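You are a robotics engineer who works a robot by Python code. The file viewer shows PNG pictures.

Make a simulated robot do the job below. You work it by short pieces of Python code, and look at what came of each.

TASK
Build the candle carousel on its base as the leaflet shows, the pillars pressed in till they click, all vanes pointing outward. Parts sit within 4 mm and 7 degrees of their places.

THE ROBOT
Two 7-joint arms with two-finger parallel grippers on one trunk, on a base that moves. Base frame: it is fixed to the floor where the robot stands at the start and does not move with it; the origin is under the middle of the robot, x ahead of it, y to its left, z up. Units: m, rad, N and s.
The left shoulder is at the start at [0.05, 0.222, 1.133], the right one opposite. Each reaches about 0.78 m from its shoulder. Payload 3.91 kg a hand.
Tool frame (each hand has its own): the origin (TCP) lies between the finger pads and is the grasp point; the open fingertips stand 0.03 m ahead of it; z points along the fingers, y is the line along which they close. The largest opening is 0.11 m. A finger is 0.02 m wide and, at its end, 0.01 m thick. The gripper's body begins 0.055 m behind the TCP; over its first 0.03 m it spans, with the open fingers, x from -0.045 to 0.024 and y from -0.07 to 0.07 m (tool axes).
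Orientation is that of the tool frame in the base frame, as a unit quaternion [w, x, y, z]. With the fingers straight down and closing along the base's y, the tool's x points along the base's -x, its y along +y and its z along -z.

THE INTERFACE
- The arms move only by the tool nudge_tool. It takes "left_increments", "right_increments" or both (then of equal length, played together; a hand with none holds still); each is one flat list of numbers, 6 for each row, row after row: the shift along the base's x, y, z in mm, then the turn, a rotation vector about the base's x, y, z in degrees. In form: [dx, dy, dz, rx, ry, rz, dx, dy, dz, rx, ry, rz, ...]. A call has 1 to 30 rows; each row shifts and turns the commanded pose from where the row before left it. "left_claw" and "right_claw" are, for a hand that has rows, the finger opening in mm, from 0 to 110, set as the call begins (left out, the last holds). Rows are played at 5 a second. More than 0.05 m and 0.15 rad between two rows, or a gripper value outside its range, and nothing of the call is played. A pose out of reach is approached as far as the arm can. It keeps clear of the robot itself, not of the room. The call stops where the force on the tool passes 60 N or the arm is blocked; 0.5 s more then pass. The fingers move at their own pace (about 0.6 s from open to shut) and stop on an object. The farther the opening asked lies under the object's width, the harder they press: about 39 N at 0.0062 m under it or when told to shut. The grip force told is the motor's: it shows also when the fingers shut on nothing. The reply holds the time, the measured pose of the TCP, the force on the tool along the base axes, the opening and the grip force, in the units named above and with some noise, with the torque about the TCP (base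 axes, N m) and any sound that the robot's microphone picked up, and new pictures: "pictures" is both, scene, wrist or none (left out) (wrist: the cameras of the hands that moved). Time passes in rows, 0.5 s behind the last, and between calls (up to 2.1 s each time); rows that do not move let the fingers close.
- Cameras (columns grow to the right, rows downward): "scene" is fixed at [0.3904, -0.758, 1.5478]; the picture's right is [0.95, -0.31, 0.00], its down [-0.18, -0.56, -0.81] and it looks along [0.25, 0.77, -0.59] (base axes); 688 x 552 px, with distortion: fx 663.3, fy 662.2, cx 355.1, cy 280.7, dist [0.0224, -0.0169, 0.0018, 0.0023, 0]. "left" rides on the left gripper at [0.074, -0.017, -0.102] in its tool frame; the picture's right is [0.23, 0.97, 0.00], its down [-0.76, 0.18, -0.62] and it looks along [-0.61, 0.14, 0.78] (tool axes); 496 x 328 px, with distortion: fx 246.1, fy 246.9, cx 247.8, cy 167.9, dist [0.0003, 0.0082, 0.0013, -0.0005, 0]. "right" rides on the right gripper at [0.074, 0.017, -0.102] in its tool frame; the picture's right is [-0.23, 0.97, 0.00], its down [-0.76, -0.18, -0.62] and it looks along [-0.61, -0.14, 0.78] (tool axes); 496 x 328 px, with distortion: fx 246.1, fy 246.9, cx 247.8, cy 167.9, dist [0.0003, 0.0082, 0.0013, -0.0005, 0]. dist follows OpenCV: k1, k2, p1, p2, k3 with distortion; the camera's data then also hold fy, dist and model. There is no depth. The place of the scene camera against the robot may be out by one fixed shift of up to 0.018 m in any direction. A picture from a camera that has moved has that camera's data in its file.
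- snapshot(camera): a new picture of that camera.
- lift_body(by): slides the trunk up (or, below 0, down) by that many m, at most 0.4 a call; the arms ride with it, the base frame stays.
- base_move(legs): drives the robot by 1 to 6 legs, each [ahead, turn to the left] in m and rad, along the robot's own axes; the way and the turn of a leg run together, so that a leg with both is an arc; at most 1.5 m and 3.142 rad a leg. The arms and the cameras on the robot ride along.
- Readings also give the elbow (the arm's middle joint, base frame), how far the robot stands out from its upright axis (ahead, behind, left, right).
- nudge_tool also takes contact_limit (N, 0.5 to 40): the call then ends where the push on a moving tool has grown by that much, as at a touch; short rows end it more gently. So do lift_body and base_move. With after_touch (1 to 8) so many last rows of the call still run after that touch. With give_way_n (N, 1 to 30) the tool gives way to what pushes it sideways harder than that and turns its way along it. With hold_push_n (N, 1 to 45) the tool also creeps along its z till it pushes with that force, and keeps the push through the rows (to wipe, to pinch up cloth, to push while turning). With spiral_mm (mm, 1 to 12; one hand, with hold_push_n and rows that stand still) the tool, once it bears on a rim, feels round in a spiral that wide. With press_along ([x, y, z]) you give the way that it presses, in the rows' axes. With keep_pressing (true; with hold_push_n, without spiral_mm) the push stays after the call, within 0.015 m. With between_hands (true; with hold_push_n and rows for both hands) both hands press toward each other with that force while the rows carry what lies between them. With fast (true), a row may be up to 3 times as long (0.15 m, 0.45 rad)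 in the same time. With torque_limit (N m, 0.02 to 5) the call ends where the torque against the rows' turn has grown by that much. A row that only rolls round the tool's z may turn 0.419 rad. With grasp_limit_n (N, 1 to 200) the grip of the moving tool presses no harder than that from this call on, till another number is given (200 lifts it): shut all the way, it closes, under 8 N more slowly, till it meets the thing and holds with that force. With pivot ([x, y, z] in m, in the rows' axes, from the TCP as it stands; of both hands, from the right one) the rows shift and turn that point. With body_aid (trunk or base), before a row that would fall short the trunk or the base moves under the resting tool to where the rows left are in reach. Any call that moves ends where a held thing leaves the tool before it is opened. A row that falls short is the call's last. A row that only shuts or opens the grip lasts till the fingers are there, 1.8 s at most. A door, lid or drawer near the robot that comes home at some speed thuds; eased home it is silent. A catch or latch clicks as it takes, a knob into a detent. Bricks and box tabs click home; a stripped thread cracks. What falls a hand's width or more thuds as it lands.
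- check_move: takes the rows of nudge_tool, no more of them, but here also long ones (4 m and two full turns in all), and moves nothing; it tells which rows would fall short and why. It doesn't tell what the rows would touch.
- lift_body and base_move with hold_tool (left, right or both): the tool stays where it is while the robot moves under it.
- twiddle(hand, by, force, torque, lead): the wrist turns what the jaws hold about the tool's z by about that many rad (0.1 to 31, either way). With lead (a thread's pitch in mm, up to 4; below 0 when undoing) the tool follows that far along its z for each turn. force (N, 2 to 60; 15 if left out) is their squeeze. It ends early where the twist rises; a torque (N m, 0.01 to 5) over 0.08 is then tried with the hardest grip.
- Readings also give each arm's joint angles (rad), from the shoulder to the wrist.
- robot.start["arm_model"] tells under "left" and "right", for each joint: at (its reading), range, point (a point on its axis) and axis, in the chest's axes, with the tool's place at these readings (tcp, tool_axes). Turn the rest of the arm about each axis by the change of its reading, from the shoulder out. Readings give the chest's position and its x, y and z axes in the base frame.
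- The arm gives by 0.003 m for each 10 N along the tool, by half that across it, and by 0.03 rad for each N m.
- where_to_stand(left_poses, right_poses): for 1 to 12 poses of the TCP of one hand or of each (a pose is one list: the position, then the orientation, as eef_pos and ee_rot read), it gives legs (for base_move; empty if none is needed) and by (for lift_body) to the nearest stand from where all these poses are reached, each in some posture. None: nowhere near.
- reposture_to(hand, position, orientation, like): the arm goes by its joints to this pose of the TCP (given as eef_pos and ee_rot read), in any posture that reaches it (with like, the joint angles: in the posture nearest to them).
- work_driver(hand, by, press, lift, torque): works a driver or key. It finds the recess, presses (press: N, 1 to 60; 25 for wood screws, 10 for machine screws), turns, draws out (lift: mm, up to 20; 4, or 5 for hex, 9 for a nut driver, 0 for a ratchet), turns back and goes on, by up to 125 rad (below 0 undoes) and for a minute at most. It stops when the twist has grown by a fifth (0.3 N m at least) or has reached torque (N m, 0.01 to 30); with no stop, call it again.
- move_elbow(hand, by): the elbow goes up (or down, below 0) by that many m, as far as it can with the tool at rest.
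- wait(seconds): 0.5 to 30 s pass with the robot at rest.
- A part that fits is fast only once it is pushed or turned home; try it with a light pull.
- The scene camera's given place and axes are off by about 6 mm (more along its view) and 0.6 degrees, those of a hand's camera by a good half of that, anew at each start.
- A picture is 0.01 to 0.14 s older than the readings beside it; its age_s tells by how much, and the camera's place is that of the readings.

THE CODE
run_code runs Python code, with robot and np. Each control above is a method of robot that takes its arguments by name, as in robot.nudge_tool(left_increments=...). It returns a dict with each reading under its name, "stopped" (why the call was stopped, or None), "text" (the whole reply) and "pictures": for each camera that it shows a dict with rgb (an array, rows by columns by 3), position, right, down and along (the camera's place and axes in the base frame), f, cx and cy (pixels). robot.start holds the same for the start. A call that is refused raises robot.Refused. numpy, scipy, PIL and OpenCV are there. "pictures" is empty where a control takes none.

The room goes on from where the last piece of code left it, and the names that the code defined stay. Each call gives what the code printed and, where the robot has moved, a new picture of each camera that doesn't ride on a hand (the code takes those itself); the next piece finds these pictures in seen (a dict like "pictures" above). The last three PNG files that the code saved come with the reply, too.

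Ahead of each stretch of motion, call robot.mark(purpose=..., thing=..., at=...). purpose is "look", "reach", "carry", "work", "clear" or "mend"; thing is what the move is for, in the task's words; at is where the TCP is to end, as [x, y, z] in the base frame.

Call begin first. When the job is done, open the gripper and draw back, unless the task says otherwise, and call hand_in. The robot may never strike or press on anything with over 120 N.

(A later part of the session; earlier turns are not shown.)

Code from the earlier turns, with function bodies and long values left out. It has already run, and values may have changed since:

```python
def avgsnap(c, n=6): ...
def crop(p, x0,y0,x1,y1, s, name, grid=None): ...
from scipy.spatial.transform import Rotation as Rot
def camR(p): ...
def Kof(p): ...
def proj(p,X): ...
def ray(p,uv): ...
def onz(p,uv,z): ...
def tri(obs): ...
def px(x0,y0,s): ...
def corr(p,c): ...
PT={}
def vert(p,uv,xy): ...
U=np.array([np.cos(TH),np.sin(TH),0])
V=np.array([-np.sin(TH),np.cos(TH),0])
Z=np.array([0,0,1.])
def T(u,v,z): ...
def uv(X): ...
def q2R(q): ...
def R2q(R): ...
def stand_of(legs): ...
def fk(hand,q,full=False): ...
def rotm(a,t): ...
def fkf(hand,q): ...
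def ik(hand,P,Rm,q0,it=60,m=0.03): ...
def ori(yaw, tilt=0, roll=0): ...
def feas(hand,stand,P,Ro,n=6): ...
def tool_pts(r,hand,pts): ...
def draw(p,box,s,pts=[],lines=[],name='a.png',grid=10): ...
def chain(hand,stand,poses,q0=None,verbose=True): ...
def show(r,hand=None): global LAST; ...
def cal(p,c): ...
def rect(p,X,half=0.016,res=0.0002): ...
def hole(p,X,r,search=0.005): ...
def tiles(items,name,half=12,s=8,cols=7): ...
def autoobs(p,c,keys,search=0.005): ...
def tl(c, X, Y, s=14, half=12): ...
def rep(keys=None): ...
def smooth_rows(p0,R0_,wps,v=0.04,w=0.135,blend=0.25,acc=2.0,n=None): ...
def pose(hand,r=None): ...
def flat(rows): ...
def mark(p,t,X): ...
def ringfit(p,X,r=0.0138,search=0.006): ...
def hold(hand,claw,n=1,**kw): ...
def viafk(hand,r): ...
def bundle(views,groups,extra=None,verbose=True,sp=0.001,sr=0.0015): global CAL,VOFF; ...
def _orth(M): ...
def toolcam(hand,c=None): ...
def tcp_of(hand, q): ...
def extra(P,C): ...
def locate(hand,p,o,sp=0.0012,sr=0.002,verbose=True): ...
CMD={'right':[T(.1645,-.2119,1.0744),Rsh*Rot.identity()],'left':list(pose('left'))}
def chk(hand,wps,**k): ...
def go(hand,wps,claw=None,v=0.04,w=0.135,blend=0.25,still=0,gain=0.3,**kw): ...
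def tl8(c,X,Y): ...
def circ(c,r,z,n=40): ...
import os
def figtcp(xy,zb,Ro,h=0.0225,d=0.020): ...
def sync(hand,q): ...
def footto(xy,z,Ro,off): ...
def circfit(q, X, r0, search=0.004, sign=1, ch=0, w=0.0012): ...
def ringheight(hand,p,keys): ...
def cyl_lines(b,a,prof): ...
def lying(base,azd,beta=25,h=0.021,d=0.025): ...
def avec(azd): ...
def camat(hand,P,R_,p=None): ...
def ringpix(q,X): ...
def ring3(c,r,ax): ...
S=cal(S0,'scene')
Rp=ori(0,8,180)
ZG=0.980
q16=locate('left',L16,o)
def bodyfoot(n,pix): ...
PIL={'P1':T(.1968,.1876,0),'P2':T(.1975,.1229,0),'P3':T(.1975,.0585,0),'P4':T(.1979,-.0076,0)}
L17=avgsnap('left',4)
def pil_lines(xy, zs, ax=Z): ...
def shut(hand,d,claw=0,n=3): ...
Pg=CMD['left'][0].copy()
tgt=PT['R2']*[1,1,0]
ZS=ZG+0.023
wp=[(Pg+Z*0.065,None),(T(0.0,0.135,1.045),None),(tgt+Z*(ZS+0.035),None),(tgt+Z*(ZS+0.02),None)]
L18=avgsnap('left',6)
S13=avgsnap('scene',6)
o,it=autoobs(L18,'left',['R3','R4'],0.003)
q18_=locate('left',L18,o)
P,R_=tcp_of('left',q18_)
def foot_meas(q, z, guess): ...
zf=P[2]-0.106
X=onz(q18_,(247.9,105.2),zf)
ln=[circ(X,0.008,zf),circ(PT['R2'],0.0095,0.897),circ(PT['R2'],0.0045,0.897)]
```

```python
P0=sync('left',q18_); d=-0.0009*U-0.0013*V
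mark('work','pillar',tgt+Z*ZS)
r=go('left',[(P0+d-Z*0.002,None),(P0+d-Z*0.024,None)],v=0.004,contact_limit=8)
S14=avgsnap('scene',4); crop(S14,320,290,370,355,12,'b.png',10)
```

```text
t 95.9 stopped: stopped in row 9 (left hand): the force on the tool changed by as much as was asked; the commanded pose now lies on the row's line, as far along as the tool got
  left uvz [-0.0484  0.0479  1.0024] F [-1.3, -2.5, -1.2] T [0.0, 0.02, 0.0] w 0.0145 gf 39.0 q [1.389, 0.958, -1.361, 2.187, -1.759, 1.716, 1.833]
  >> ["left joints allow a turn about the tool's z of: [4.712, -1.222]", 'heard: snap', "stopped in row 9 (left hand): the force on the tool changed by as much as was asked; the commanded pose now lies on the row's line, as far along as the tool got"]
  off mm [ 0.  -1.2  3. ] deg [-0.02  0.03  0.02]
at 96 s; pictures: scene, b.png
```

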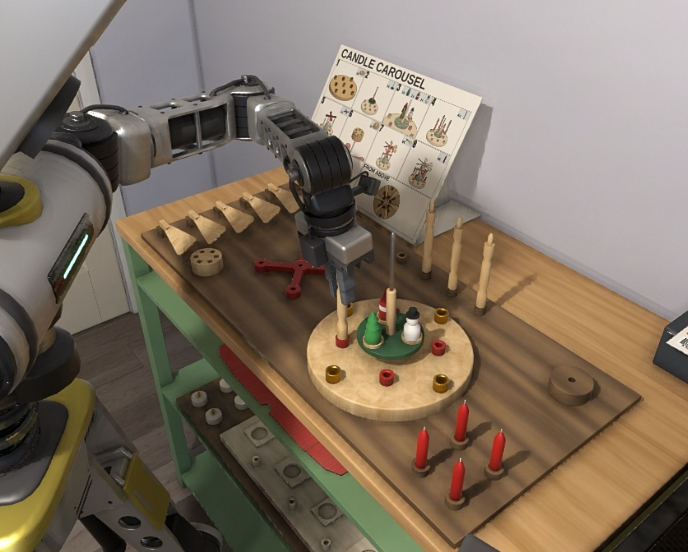

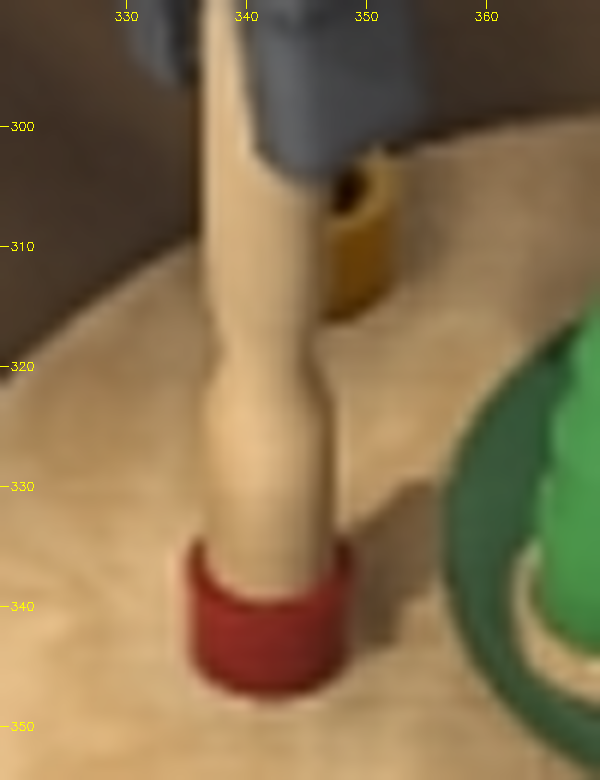

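```python
def tug(hand,dz=0.003,lim=3.0):
    r=robot.nudge_tool(**{hand+'_increments':[0,0,dz*1000/3,0,0,0]*3},contact_limit=lim); show(r,hand); return r
r=tug('left')
S14=avgsnap('scene',4); crop(S14,320,290,370,355,12,'b.png',10)
```

```text
t 97.0 stopped: stopped in row 3 (left hand): the force on the tool changed by as much as was asked; the commanded pose now lies on the row's line, as far along as the tool got
  left uvz [-0.0484  0.0478  1.0024] F [0.1, 0.3, 0.0] T [0.08, 0.02, 0.01] w 0.0145 gf 38.4 q [1.388, 0.955, -1.36, 2.185, -1.759, 1.719, 1.836]
  >> ["left joints allow a turn about the tool's z of: [4.712, -1.222]", "stopped in row 3 (left hand): the force on the tool changed by as much as was asked; the commanded pose now lies on the row's line, as far along as the tool got"]
at 97 s; pictures: scene, b.png
```

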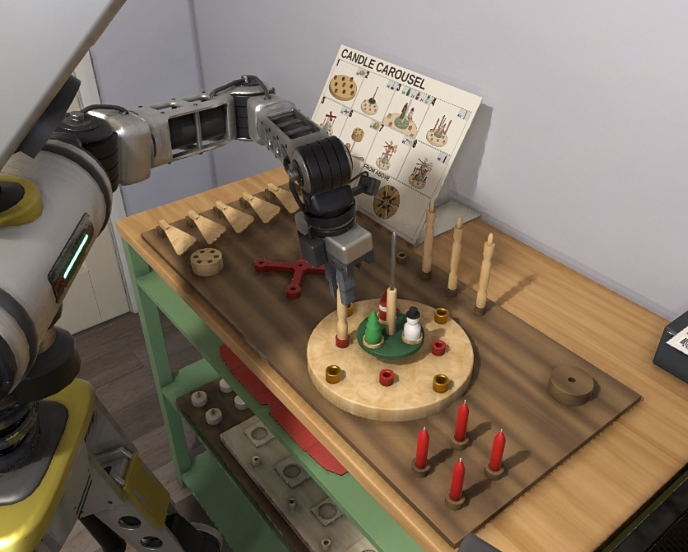

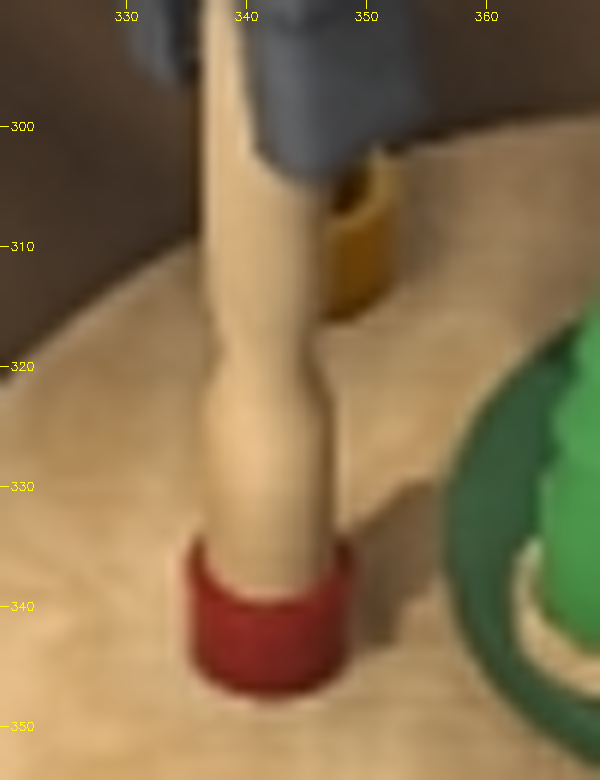

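```python
def fuse(hand,p,w=0.5):
    Pc,Rc=tcp_of(hand,cal(p,hand)); Pr,Rr=pose(hand)
    CMD[hand]=[(Pc+Pr)/2*0.85+0.15*CMD[hand][0],Rot.concatenate([Rc,Rr,CMD[hand][1]]).mean()]; print('fused',np.round(uv(CMD[hand][0])*1e3,1)); return camat(hand,*CMD[hand],p)
def to_pillar(n,via=[]):
    global Lh,qh
    P0=pose('left')[0]; CMD['left'][0]=P0
    mark('clear','pillar',P0*[1,1,0]+Z*1.09)
    hold('left',30,1)
    mark('reach','pillar',PIL[n]+Z*ZG)
    wp=[(P0*[1,1,0]+Z*1.095,Rp)]+via+[(PIL[n]+Z*1.08-U*0.02,Rp),(PIL[n]+Z*1.052,Rp)]
    go('left',wp,still=1)
    Lh=avgsnap('left',4); qh=fuse('left',Lh)
    draw(qh,(160,40,400,240),4,[PT[k] for k in ['R1','R3','B2']],pil_lines(PIL[n],0.995),name='a.png',grid=20)
def pil_lines(xy,zs,ax=Z):
    c=xy*[1,1,0]+Z*zs
    return [ring3(c,0.008,ax),ring3(c+ax*0.013,0.004,ax),ring3(c-ax*0.121,0.008,ax)]
to_pillar('P2')
```

```text
t 97.6 stopped: None
  left uvz [-0.0485  0.0477  1.0025] F [-0.1, -0.2, -0.3] T [0.0, 0.0, -0.02] w 0.0305 gf 0.0 q [1.389, 0.955, -1.361, 2.185, -1.759, 1.719, 1.836]
  >> ["left joints allow a turn about the tool's z of: [4.712, -1.222]"]
t 100.3 stopped: None
  left uvz [0.197  0.1235 1.0503] F [0.2, 0.5, 0.6] T [-0.03, 0.01, -0.01] w 0.0305 gf 0.0 q [1.546, 0.984, -1.351, 1.279, -1.751, 1.674, 0.897]
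  >> ["left joints allow a turn about the tool's z of: [3.84, -2.094]"]
  off mm [-0.5  0.6 -1.7] deg [-0.06  0.07 -0.27]
fused [ 196.8  123.3 1051.2]
at 100 s; pictures: scene, a.png
```

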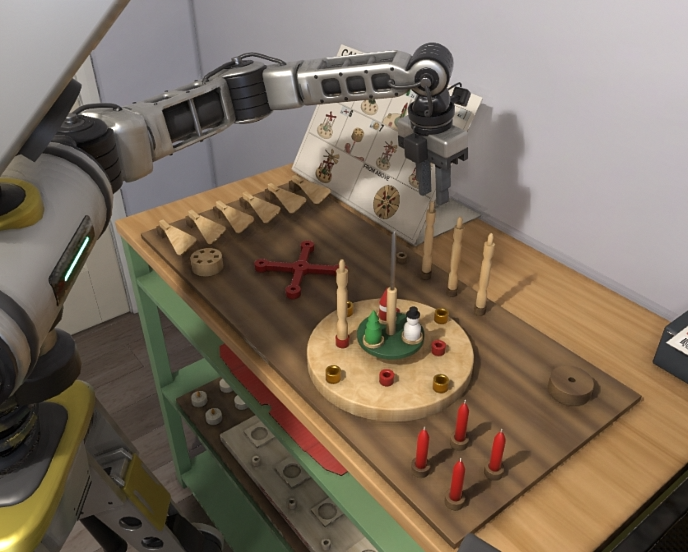

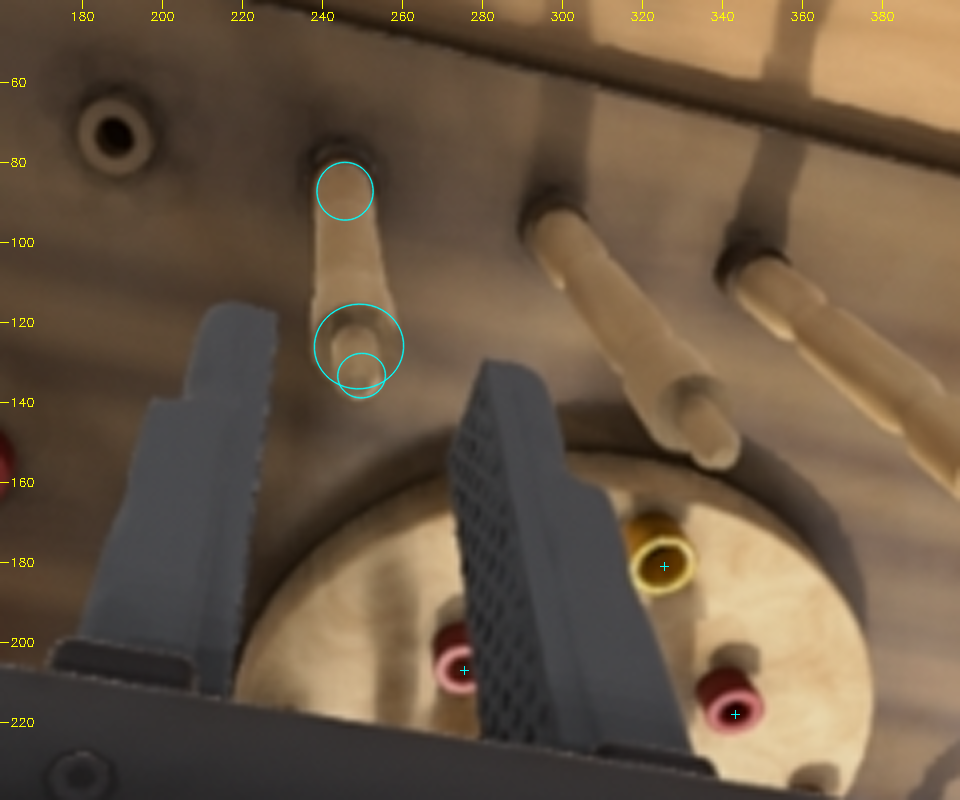

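```python
Rv=ori(0,0,180)
def grip_pillar(n,Ro):
    global Lg
    go('left',[(PIL[n]+Z*1.035,Ro),(PIL[n]+Z*ZG,Ro)],v=0.022,still=1)
    Lg=avgsnap('left',4); q=fuse('left',Lg)
    draw(q,(180,40,330,230),5,[],pil_lines(PIL[n],0.995),name='a.png',grid=10)
if chk('left',[(PIL['P2']+Z*ZG,Rv),(PT['R1']*[1,1,0]+Z*1.04,Rv),(PT['R1']*[1,1,0]+Z*1.0,Rv),(PIL['P3']+Z*1.06,Rv),(PIL['P3']+Z*ZG,Rv)]):
    grip_pillar('P2',Rv)
```

```text
15 rows: every row is in reach
t 101.8 stopped: None
  left uvz [0.1979 0.1226 0.9811] F [0.0, 0.3, -0.5] T [-0.01, 0.01, 0.0] w 0.0305 gf 0.0 q [1.443, 0.925, -1.407, 1.122, -1.669, 1.597, 0.826]
  >> ["left joints allow a turn about the tool's z of: [3.84, -2.094]"]
  off mm [ 0.4 -0.3  1.1] deg [0.23 0.04 0.17]
fused [197.  122.3 981.5]
at 102 s; pictures: scene, a.png
```

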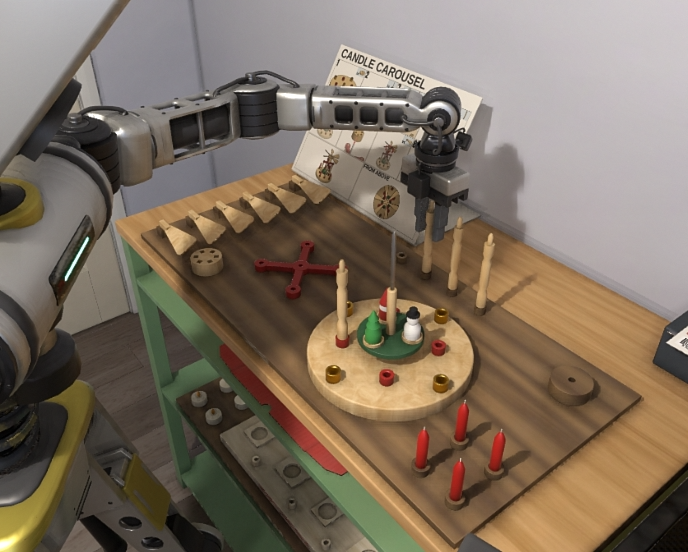

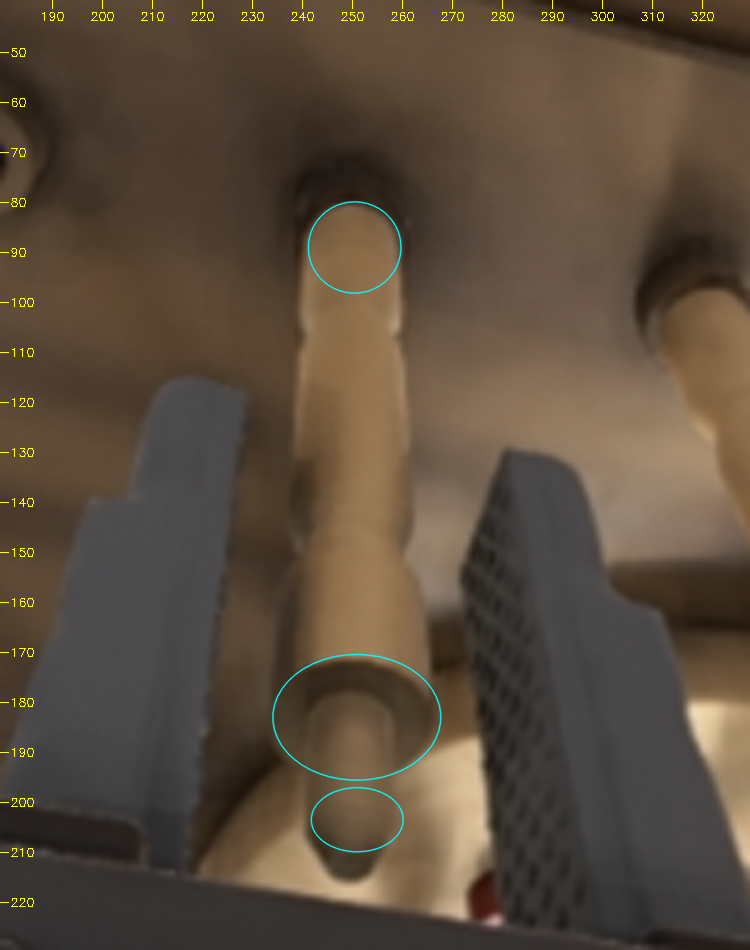

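```python
def carry_pillar(sock,via=[],d=np.zeros(3),zc=1.045):
    global Lp,Sp,tgt
    r=shut('left',d)
    assert 0.012<r['left_grip_width']<0.017
    Pg=CMD['left'][0].copy(); tgt=PT[sock]*[1,1,0]
    mark('carry','pillar',tgt+Z*ZS)
    wp=[(Pg*[1,1,0]+Z*zc,None)]+via+[(tgt+Z*(ZS+0.038),None),(tgt+Z*(ZS+0.021),None)]
    go('left',wp,v=0.035,still=2)
    Lp=avgsnap('left',6); Sp=avgsnap('scene',6); q=fuse('left',Lp)
    c=np.round(proj(q,PT[sock])).astype(int); cs=np.round(proj(S,PT[sock])).astype(int)
    zf=CMD['left'][0][2]-0.106
    ln=[circ(PT[sock],0.008,zf),circ(PT[sock],0.0098,0.897)]
    draw(q,(c[0]-20,c[1]-18,c[0]+20,c[1]+24),20,[],ln,name='a.png')
    draw(cal(Sp,'scene'),(cs[0]-16,cs[1]-22,cs[0]+16,cs[1]+14),22,[],ln,name='b.png')
    return q
q=carry_pillar('R1',d=0.0006*V)
```

```text
t 102.8 stopped: None
  left uvz [0.1988 0.1233 0.9824] F [-0.5, -0.4, 0.4] T [0.0, -0.01, -0.02] w 0.0142 gf 39.0 q [1.443, 0.927, -1.405, 1.121, -1.669, 1.597, 0.822]
  >> ["left joints allow a turn about the tool's z of: [3.84, -2.094]"]
t 105.1 stopped: None
  left uvz [0.0544 0.0483 1.0241] F [0.5, 0.8, -0.2] T [0.04, 0.03, -0.01] w 0.0142 gf 39.2 q [1.471, 0.946, -1.353, 1.723, -1.607, 1.719, 1.403]
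  >> ["left joints allow a turn about the tool's z of: [4.363, -1.571]"]
  off mm [ 0.3 -0.2  0.1] deg [0.08 0.1  0.06]
fused [  53.8   48.5 1024. ]
at 105 s; pictures: scene, a.png, b.png
```

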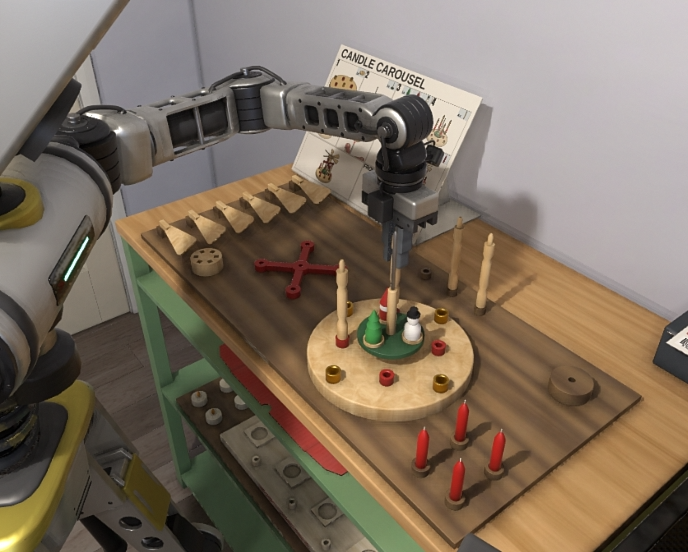

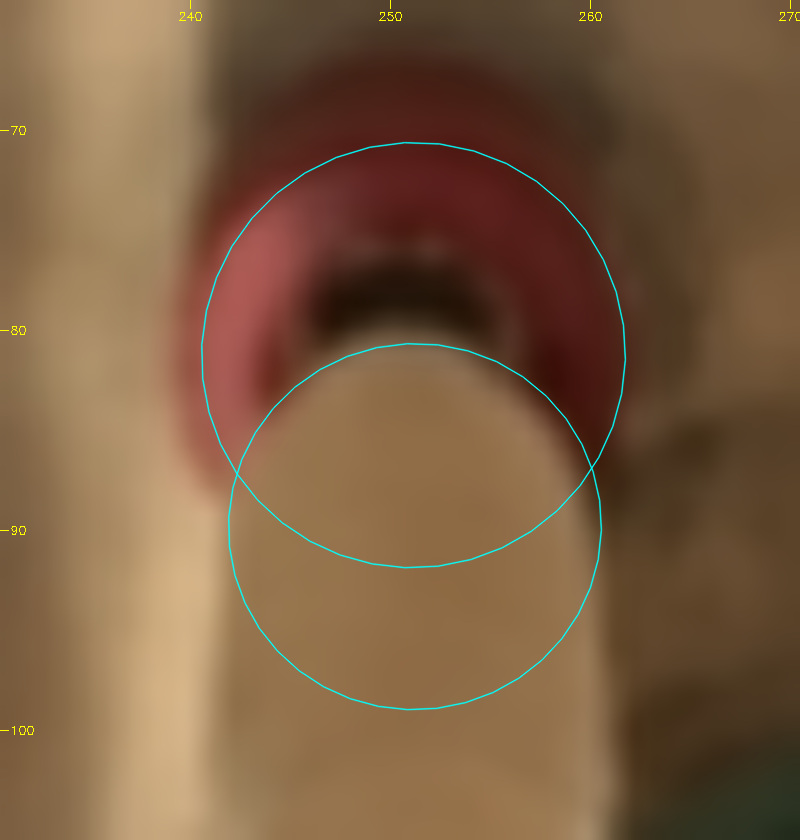

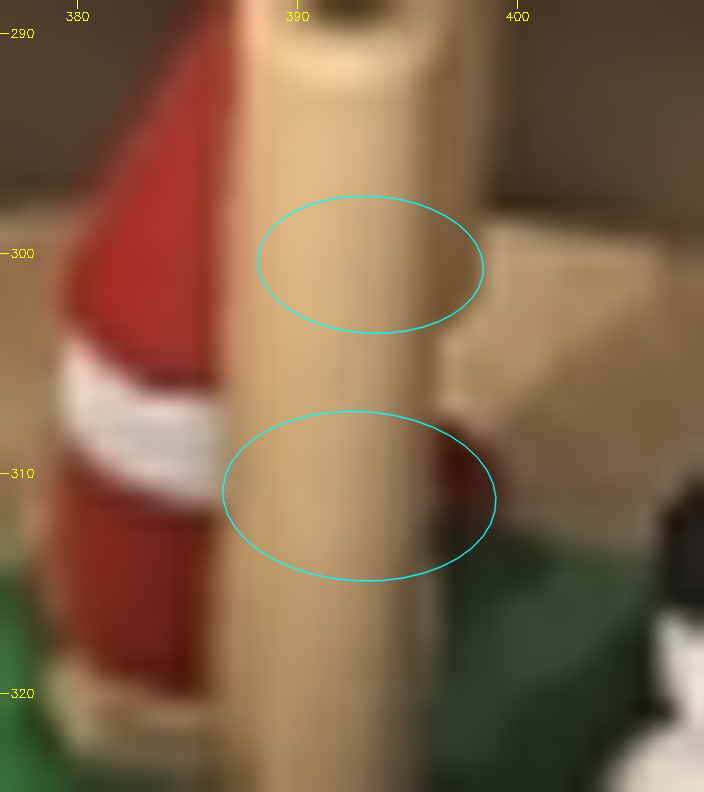

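```python
def press_pillar(d=np.zeros(3),lim=9):
    P0=CMD['left'][0].copy(); mark('work','pillar',tgt+Z*ZS)
    r=go('left',[(P0+d-Z*0.002,None),(P0*[1,1,0]+d+Z*(ZS-0.005),None)],v=0.004,contact_limit=lim)
    if 'snap' in r['text'] or 'click' in r['text']: tug('left')
    return r
r=press_pillar()
```

```text
t 107.4 stopped: stopped in row 9 (left hand): the force on the tool changed by as much as was asked; the commanded pose now lies on the row's line, as far along as the tool got
  left uvz [0.0547 0.0483 1.0063] F [-3.6, -1.9, 2.9] T [-0.02, -0.03, 0.04] w 0.0142 gf 39.3 q [1.433, 0.951, -1.363, 1.726, -1.637, 1.677, 1.398]
  >> ["left joints allow a turn about the tool's z of: [4.363, -1.571]", 'heard: snap', "stopped in row 9 (left hand): the force on the tool changed by as much as was asked; the commanded pose now lies on the row's line, as far along as the tool got"]
  off mm [ 0.9 -0.2  8.3] deg [-0.1  -0.37  0.12]
t 108.6 stopped: stopped in row 3 (left hand): the force on the tool changed by as much as was asked; the commanded pose now lies on the row's line, as far along as the tool got
  left uvz [0.0547 0.0485 1.0063] F [-1.4, -3.1, -0.2] T [-0.03, -0.08, -0.05] w 0.0142 gf 38.8 q [1.433, 0.955, -1.361, 1.731, -1.637, 1.676, 1.398]
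  >> ["left joints allow a turn about the tool's z of: [4.363, -1.571]", "stopped in row 3 (left hand): the force on the tool changed by as much as was asked; the commanded pose now lies on the row's line, as far along as the tool got"]
at 109 s; pictures: scene
```

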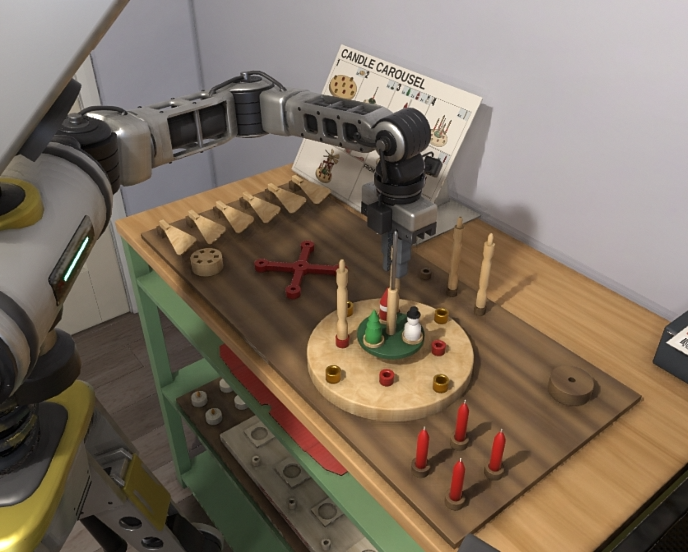

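```python
def to_pillar(n,Ro,via=[]):
    global Lh,qh
    P0=pose('left')[0]; CMD['left'][0]=P0
    mark('clear','pillar',P0*[1,1,0]+Z*1.09)
    hold('left',30,1)
    mark('reach','pillar',PIL[n]+Z*ZG)
    wp=[(P0*[1,1,0]+Z*1.098,None)]+via+[(PIL[n]+Z*1.08-U*0.02,Ro),(PIL[n]+Z*1.052,Ro)]
    go('left',wp,still=1)
    Lh=avgsnap('left',4); qh=fuse('left',Lh)
    draw(qh,(100,40,400,240),4,[PT[k] for k in ['R3','B2']],pil_lines(PIL[n],0.995),name='a.png',grid=20)
Rp4=ori(-10,10,180)
to_pillar('P4',Rp4)
S15=avgsnap('scene',6)
draw(cal(S15,'scene'),(320,220,450,360),7,[PT[k]*[1,1,0]+Z*1.0365 for k in ['R1','R2']],name='b.png')
```

```text
t 109.4 stopped: None
  left uvz [0.0561 0.0492 1.0054] F [0.5, -0.5, -0.1] T [0.03, -0.02, 0.0] w 0.0305 gf 0.1 q [1.433, 0.953, -1.361, 1.726, -1.639, 1.677, 1.395]
  >> ["left joints allow a turn about the tool's z of: [4.363, -1.571]"]
t 111.6 stopped: None
  left uvz [ 0.199  -0.0077  1.0507] F [-0.3, 0.5, -0.1] T [0.01, 0.02, 0.02] w 0.0305 gf 0.1 q [1.573, 0.607, -1.367, 0.972, -1.808, 1.625, 0.799]
  >> ["left joints allow a turn about the tool's z of: [3.665, -2.269]"]
  off mm [ 1.1 -0.1 -1.3] deg [-0.07  0.43  0.13]
fused [ 198.2   -7.1 1051.3]
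at 112 s; pictures: scene, a.png, b.png
```

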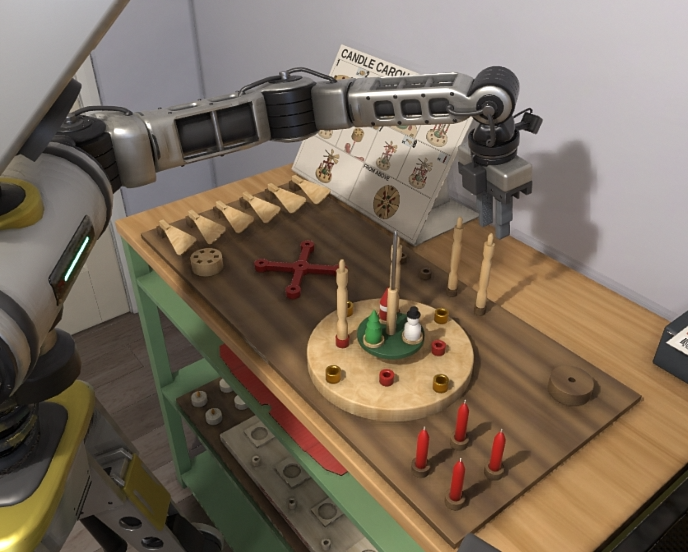

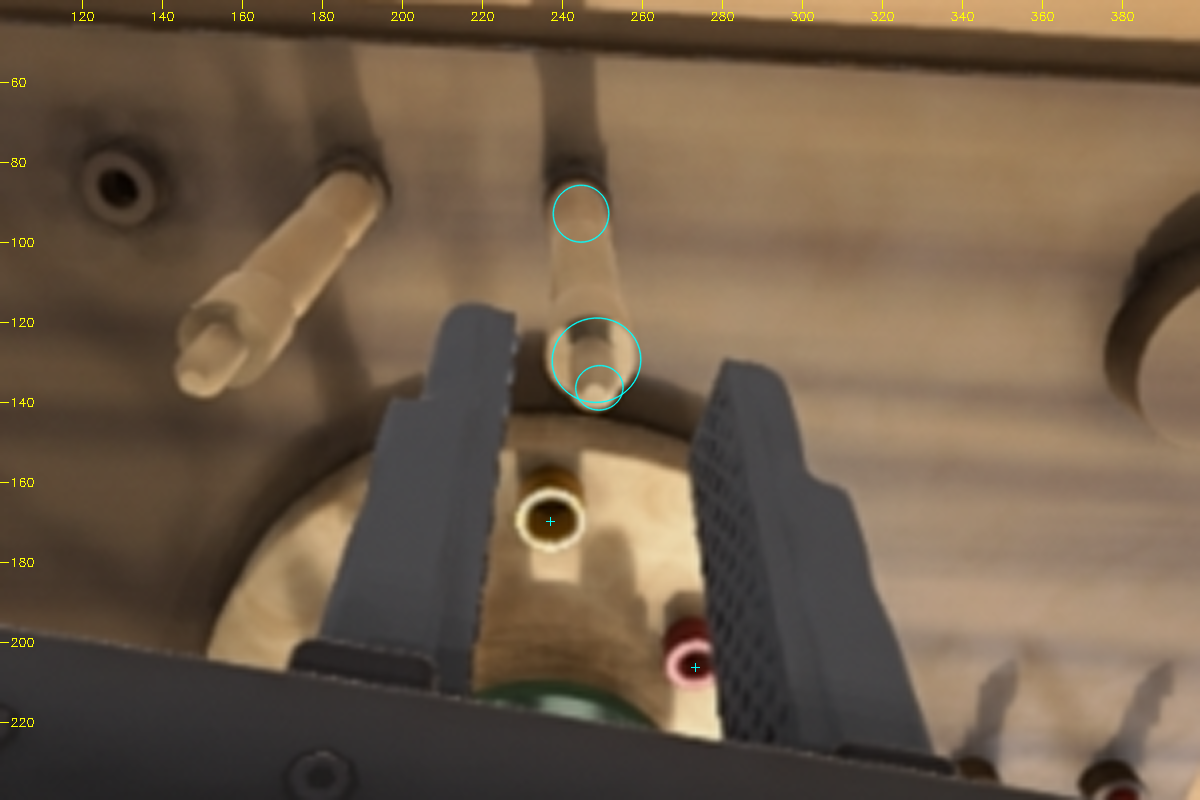

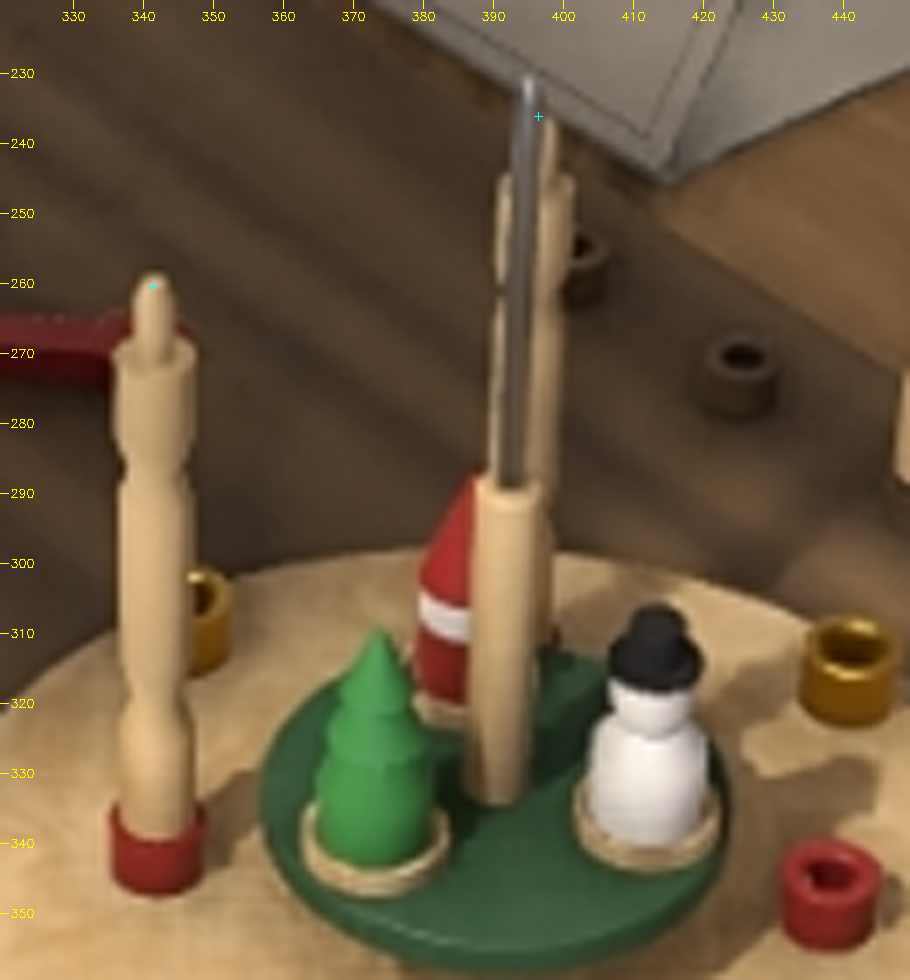

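```python
CMD['left'][0]-=0.0008*V
grip_pillar('P4',Rp4)
os.replace('a.png','c.png')
q=carry_pillar('R4',via=[(T(.045,-.105,1.048),None),(T(-.025,-.092,1.046),None)],zc=1.048)
```

```text
t 113.1 stopped: None
  left uvz [ 0.1978 -0.0061  0.9786] F [-0.1, 0.1, -0.2] T [-0.01, 0.06, 0.01] w 0.0305 gf 0.0 q [1.443, 0.627, -1.393, 1.012, -1.848, 1.487, 0.836]
  >> ["left joints allow a turn about the tool's z of: [3.84, -2.094]"]
  off mm [-0.1  1.5 -1.4] deg [ 0.35 -0.22  0.04]
fused [197.1  -6.6 979.1]
t 114.1 stopped: None
  left uvz [ 0.1978 -0.006   0.9788] F [0.0, 0.3, -0.5] T [-0.02, -0.01, 0.0] w 0.0149 gf 39.0 q [1.443, 0.628, -1.391, 1.016, -1.848, 1.485, 0.827]
  >> ["left joints allow a turn about the tool's z of: [3.84, -2.094]"]
t 117.2 stopped: None
  left uvz [-0.0443 -0.0545  1.0262] F [0.2, 0.0, -0.6] T [0.01, 0.02, -0.02] w 0.0149 gf 38.7 q [1.477, 0.614, -1.379, 1.887, -1.782, 1.752, 1.682]
  >> ["left joints allow a turn about the tool's z of: [4.712, -1.396]"]
  off mm [ 2.6 -0.8  2.2] deg [ 0.14 -0.07 -0.36]
fused [ -44.8  -54.1 1026. ]
at 117 s; pictures: scene, c.png, a.png, b.png
```

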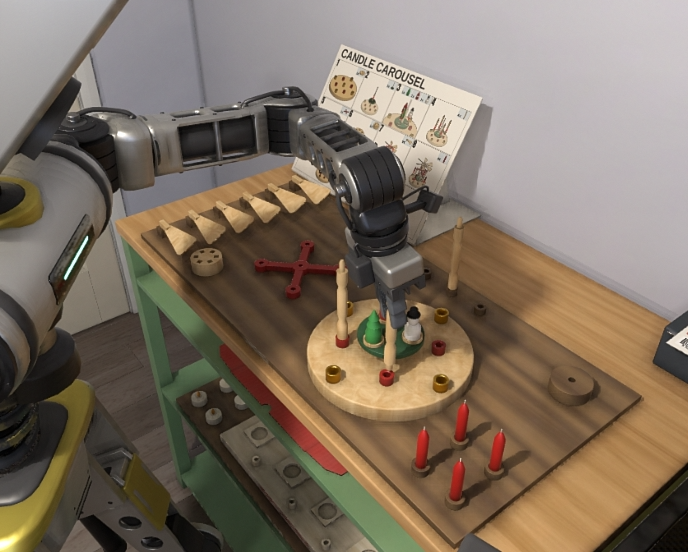

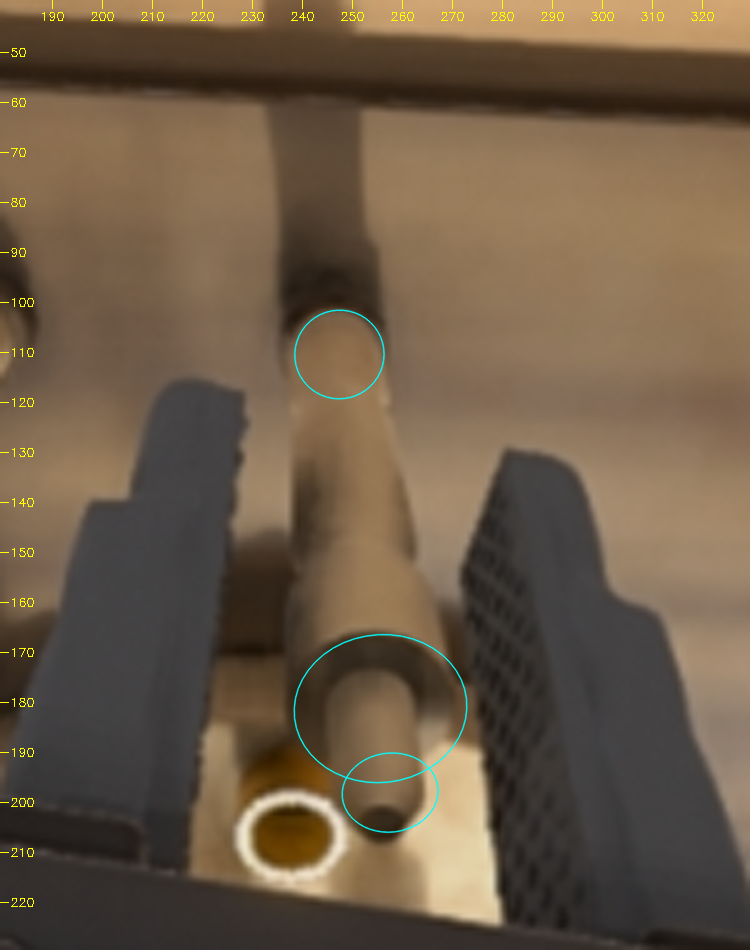

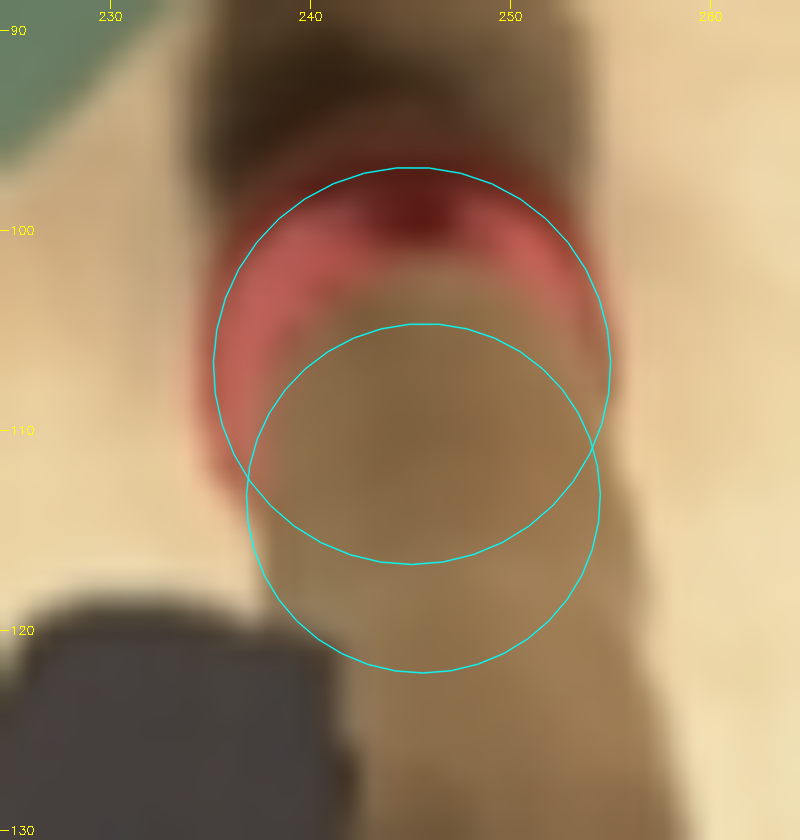

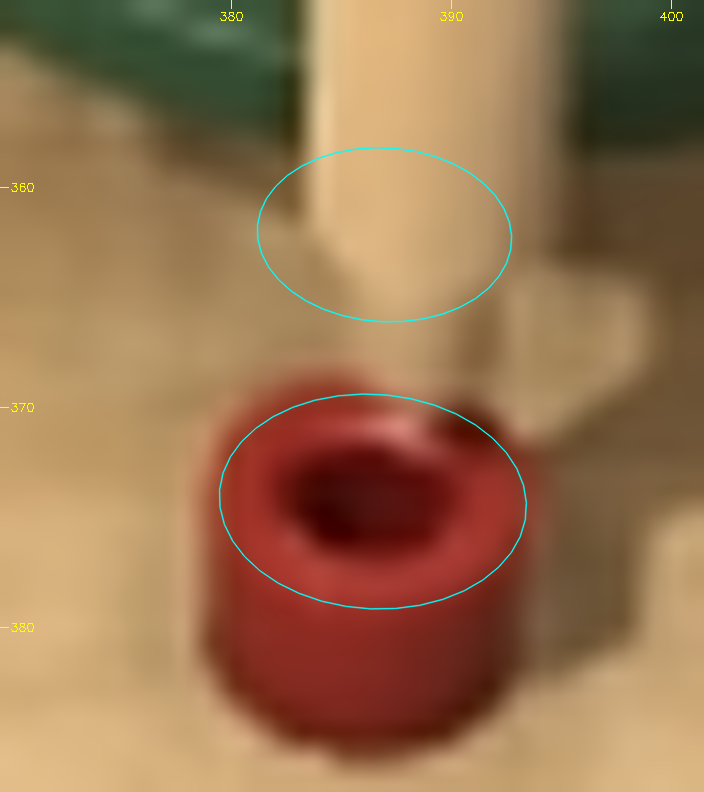

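```python
zf=CMD['left'][0][2]-0.105
f=onz(q,(246.6,110.1),zf); s_=onz(q,(244.8,106.5),0.897); d=(s_-f)*[1,1,0]; print(d@U,d@V,'scene check px',proj(S,PT['R4']*[1,1,0]+Z*zf-d)-proj(S,PT['R4']*[1,1,0]+Z*zf))
d=-0.0027*U+0.0014*V
r=press_pillar(d)
```

```text
-0.00298975511135971 0.0009737568463767543 scene check px [ 2.0968 -0.5318]
t 119.8 stopped: stopped in row 10 (left hand): the force on the tool changed by as much as was asked; the commanded pose now lies on the row's line, as far along as the tool got
  left uvz [-0.0481 -0.053   1.0032] F [1.3, -0.7, 0.0] T [-0.01, 0.03, 0.0] w 0.0149 gf 38.9 q [1.435, 0.621, -1.403, 1.906, -1.827, 1.716, 1.698]
  >> ["left joints allow a turn about the tool's z of: [4.712, -1.396]", 'heard: snap', "stopped in row 10 (left hand): the force on the tool changed by as much as was asked; the commanded pose now lies on the row's line, as far along as the tool got"]
  off mm [-0.6 -0.3  5.2] deg [-0.25 -0.3  -0.16]
t 120.9 stopped: stopped in row 3 (left hand): the force on the tool changed by as much as was asked; the commanded pose now lies on the row's line, as far along as the tool got
  left uvz [-0.0483 -0.0528  1.0032] F [3.6, -2.2, 0.8] T [-0.03, 0.0, 0.03] w 0.0149 gf 38.8 q [1.435, 0.623, -1.403, 1.909, -1.829, 1.714, 1.7]
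  >> ["left joints allow a turn about the tool's z of: [4.712, -1.396]", "stopped in row 3 (left hand): the force on the tool changed by as much as was asked; the commanded pose now lies on the row's line, as far along as the tool got"]
at 121 s; pictures: scene
```

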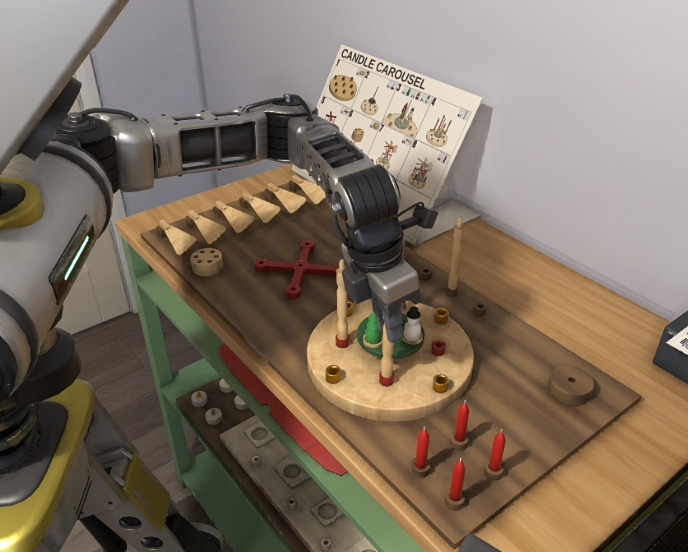

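```python
to_pillar('P3',Rv,via=[(T(0.02,-0.06,1.128),None),(T(0.09,-0.02,1.12),ori(-5,5,180))])
```

```text
t 121.3 stopped: None
  left uvz [-0.0484 -0.0505  1.0037] F [0.2, -0.5, 0.3] T [0.02, 0.03, 0.0] w 0.0295 gf 0.0 q [1.433, 0.627, -1.403, 1.915, -1.829, 1.716, 1.702]
  >> ["left joints allow a turn about the tool's z of: [4.712, -1.396]"]
t 124.2 stopped: None
  left uvz [0.1954 0.0583 1.0542] F [-0.2, 0.5, -0.2] T [-0.02, 0.02, -0.05] w 0.0295 gf 0.1 q [1.646, 0.724, -1.508, 0.944, -1.59, 1.705, 0.857]
  >> ["left joints allow a turn about the tool's z of: [3.84, -2.094]"]
  off mm [-2.1 -0.2  2.2] deg [0.14 0.49 0.28]
fused [ 195.4   58.7 1053.8]
at 124 s; pictures: scene, a.png
```

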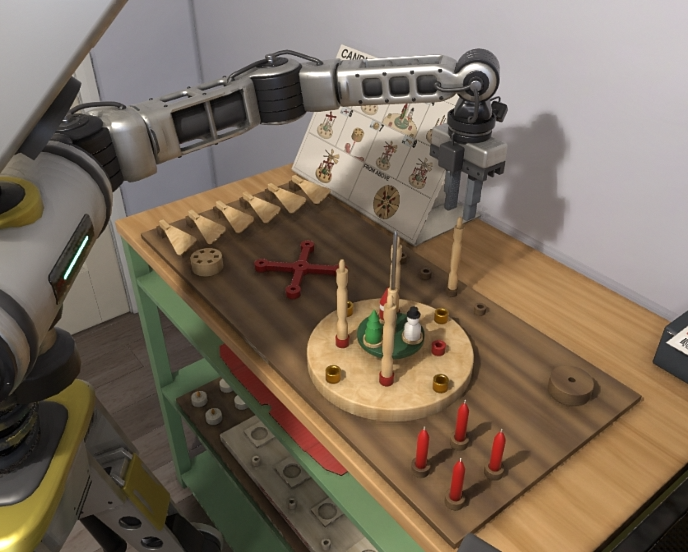

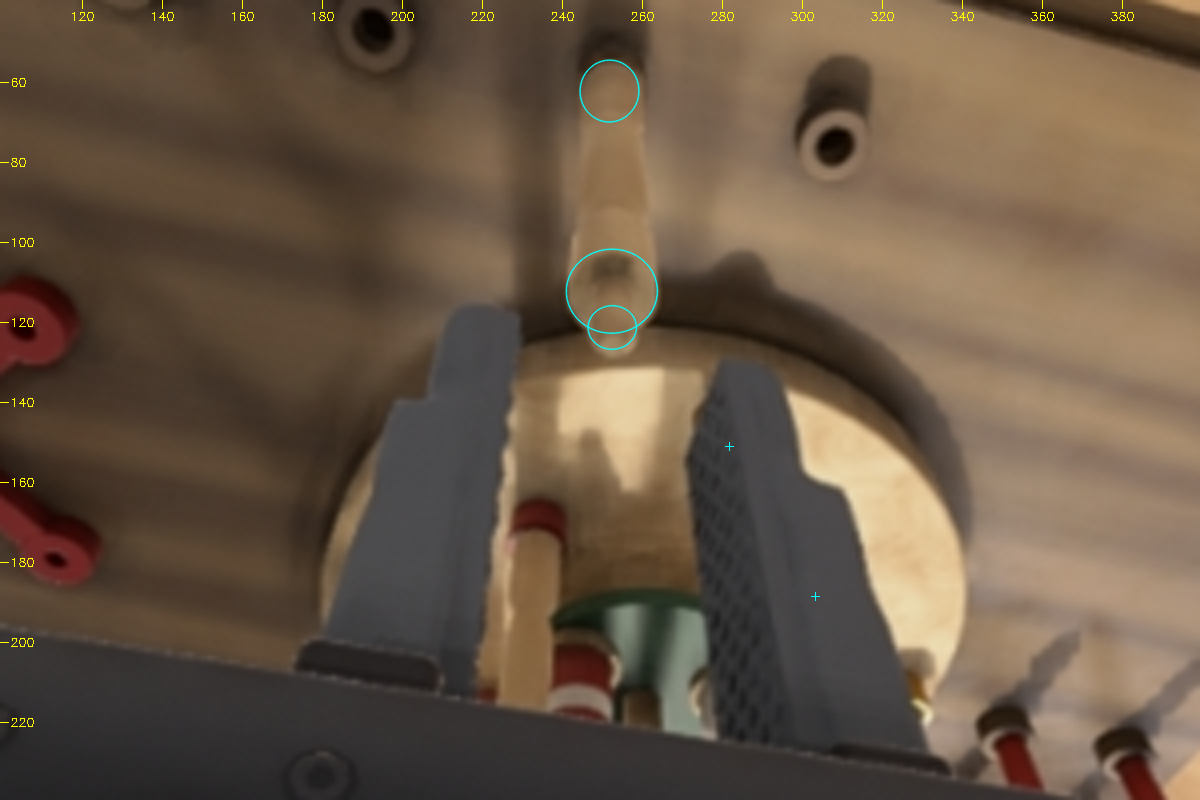

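```python
grip_pillar('P3',Rv)
os.replace('a.png','c.png')
q=carry_pillar('R3',via=[(T(.09,-.045,1.048),None)],zc=1.048)
```

```text
t 125.8 stopped: None
  left uvz [0.1999 0.0583 0.9767] F [0.9, -0.7, 0.7] T [0.0, -0.01, 0.01] w 0.0295 gf 0.1 q [1.506, 0.728, -1.522, 0.946, -1.614, 1.548, 0.853]
  >> ["left joints allow a turn about the tool's z of: [3.84, -2.094]"]
  off mm [ 2.4 -0.2 -3.3] deg [0.09 0.13 0.28]
fused [199.2  58.4 976.8]
t 126.8 stopped: None
  left uvz [0.1998 0.0582 0.9764] F [-0.1, -0.6, -0.3] T [-0.03, 0.0, 0.01] w 0.0143 gf 38.7 q [1.506, 0.728, -1.522, 0.946, -1.614, 1.548, 0.853]
  >> ["left joints allow a turn about the tool's z of: [3.84, -2.094]"]
t 129.3 stopped: None
  left uvz [ 0.0531 -0.0539  1.0243] F [0.2, 0.5, 0.4] T [0.04, 0.03, -0.02] w 0.0143 gf 39.0 q [1.6, 0.618, -1.525, 1.417, -1.557, 1.639, 1.436]
  >> ["left joints allow a turn about the tool's z of: [4.363, -1.571]"]
  off mm [-1.5 -0.8  0.3] deg [ 0.   -0.    0.04]
fused [  52.8  -54.1 1024.8]
at 129 s; pictures: scene, c.png, a.png, b.png
```

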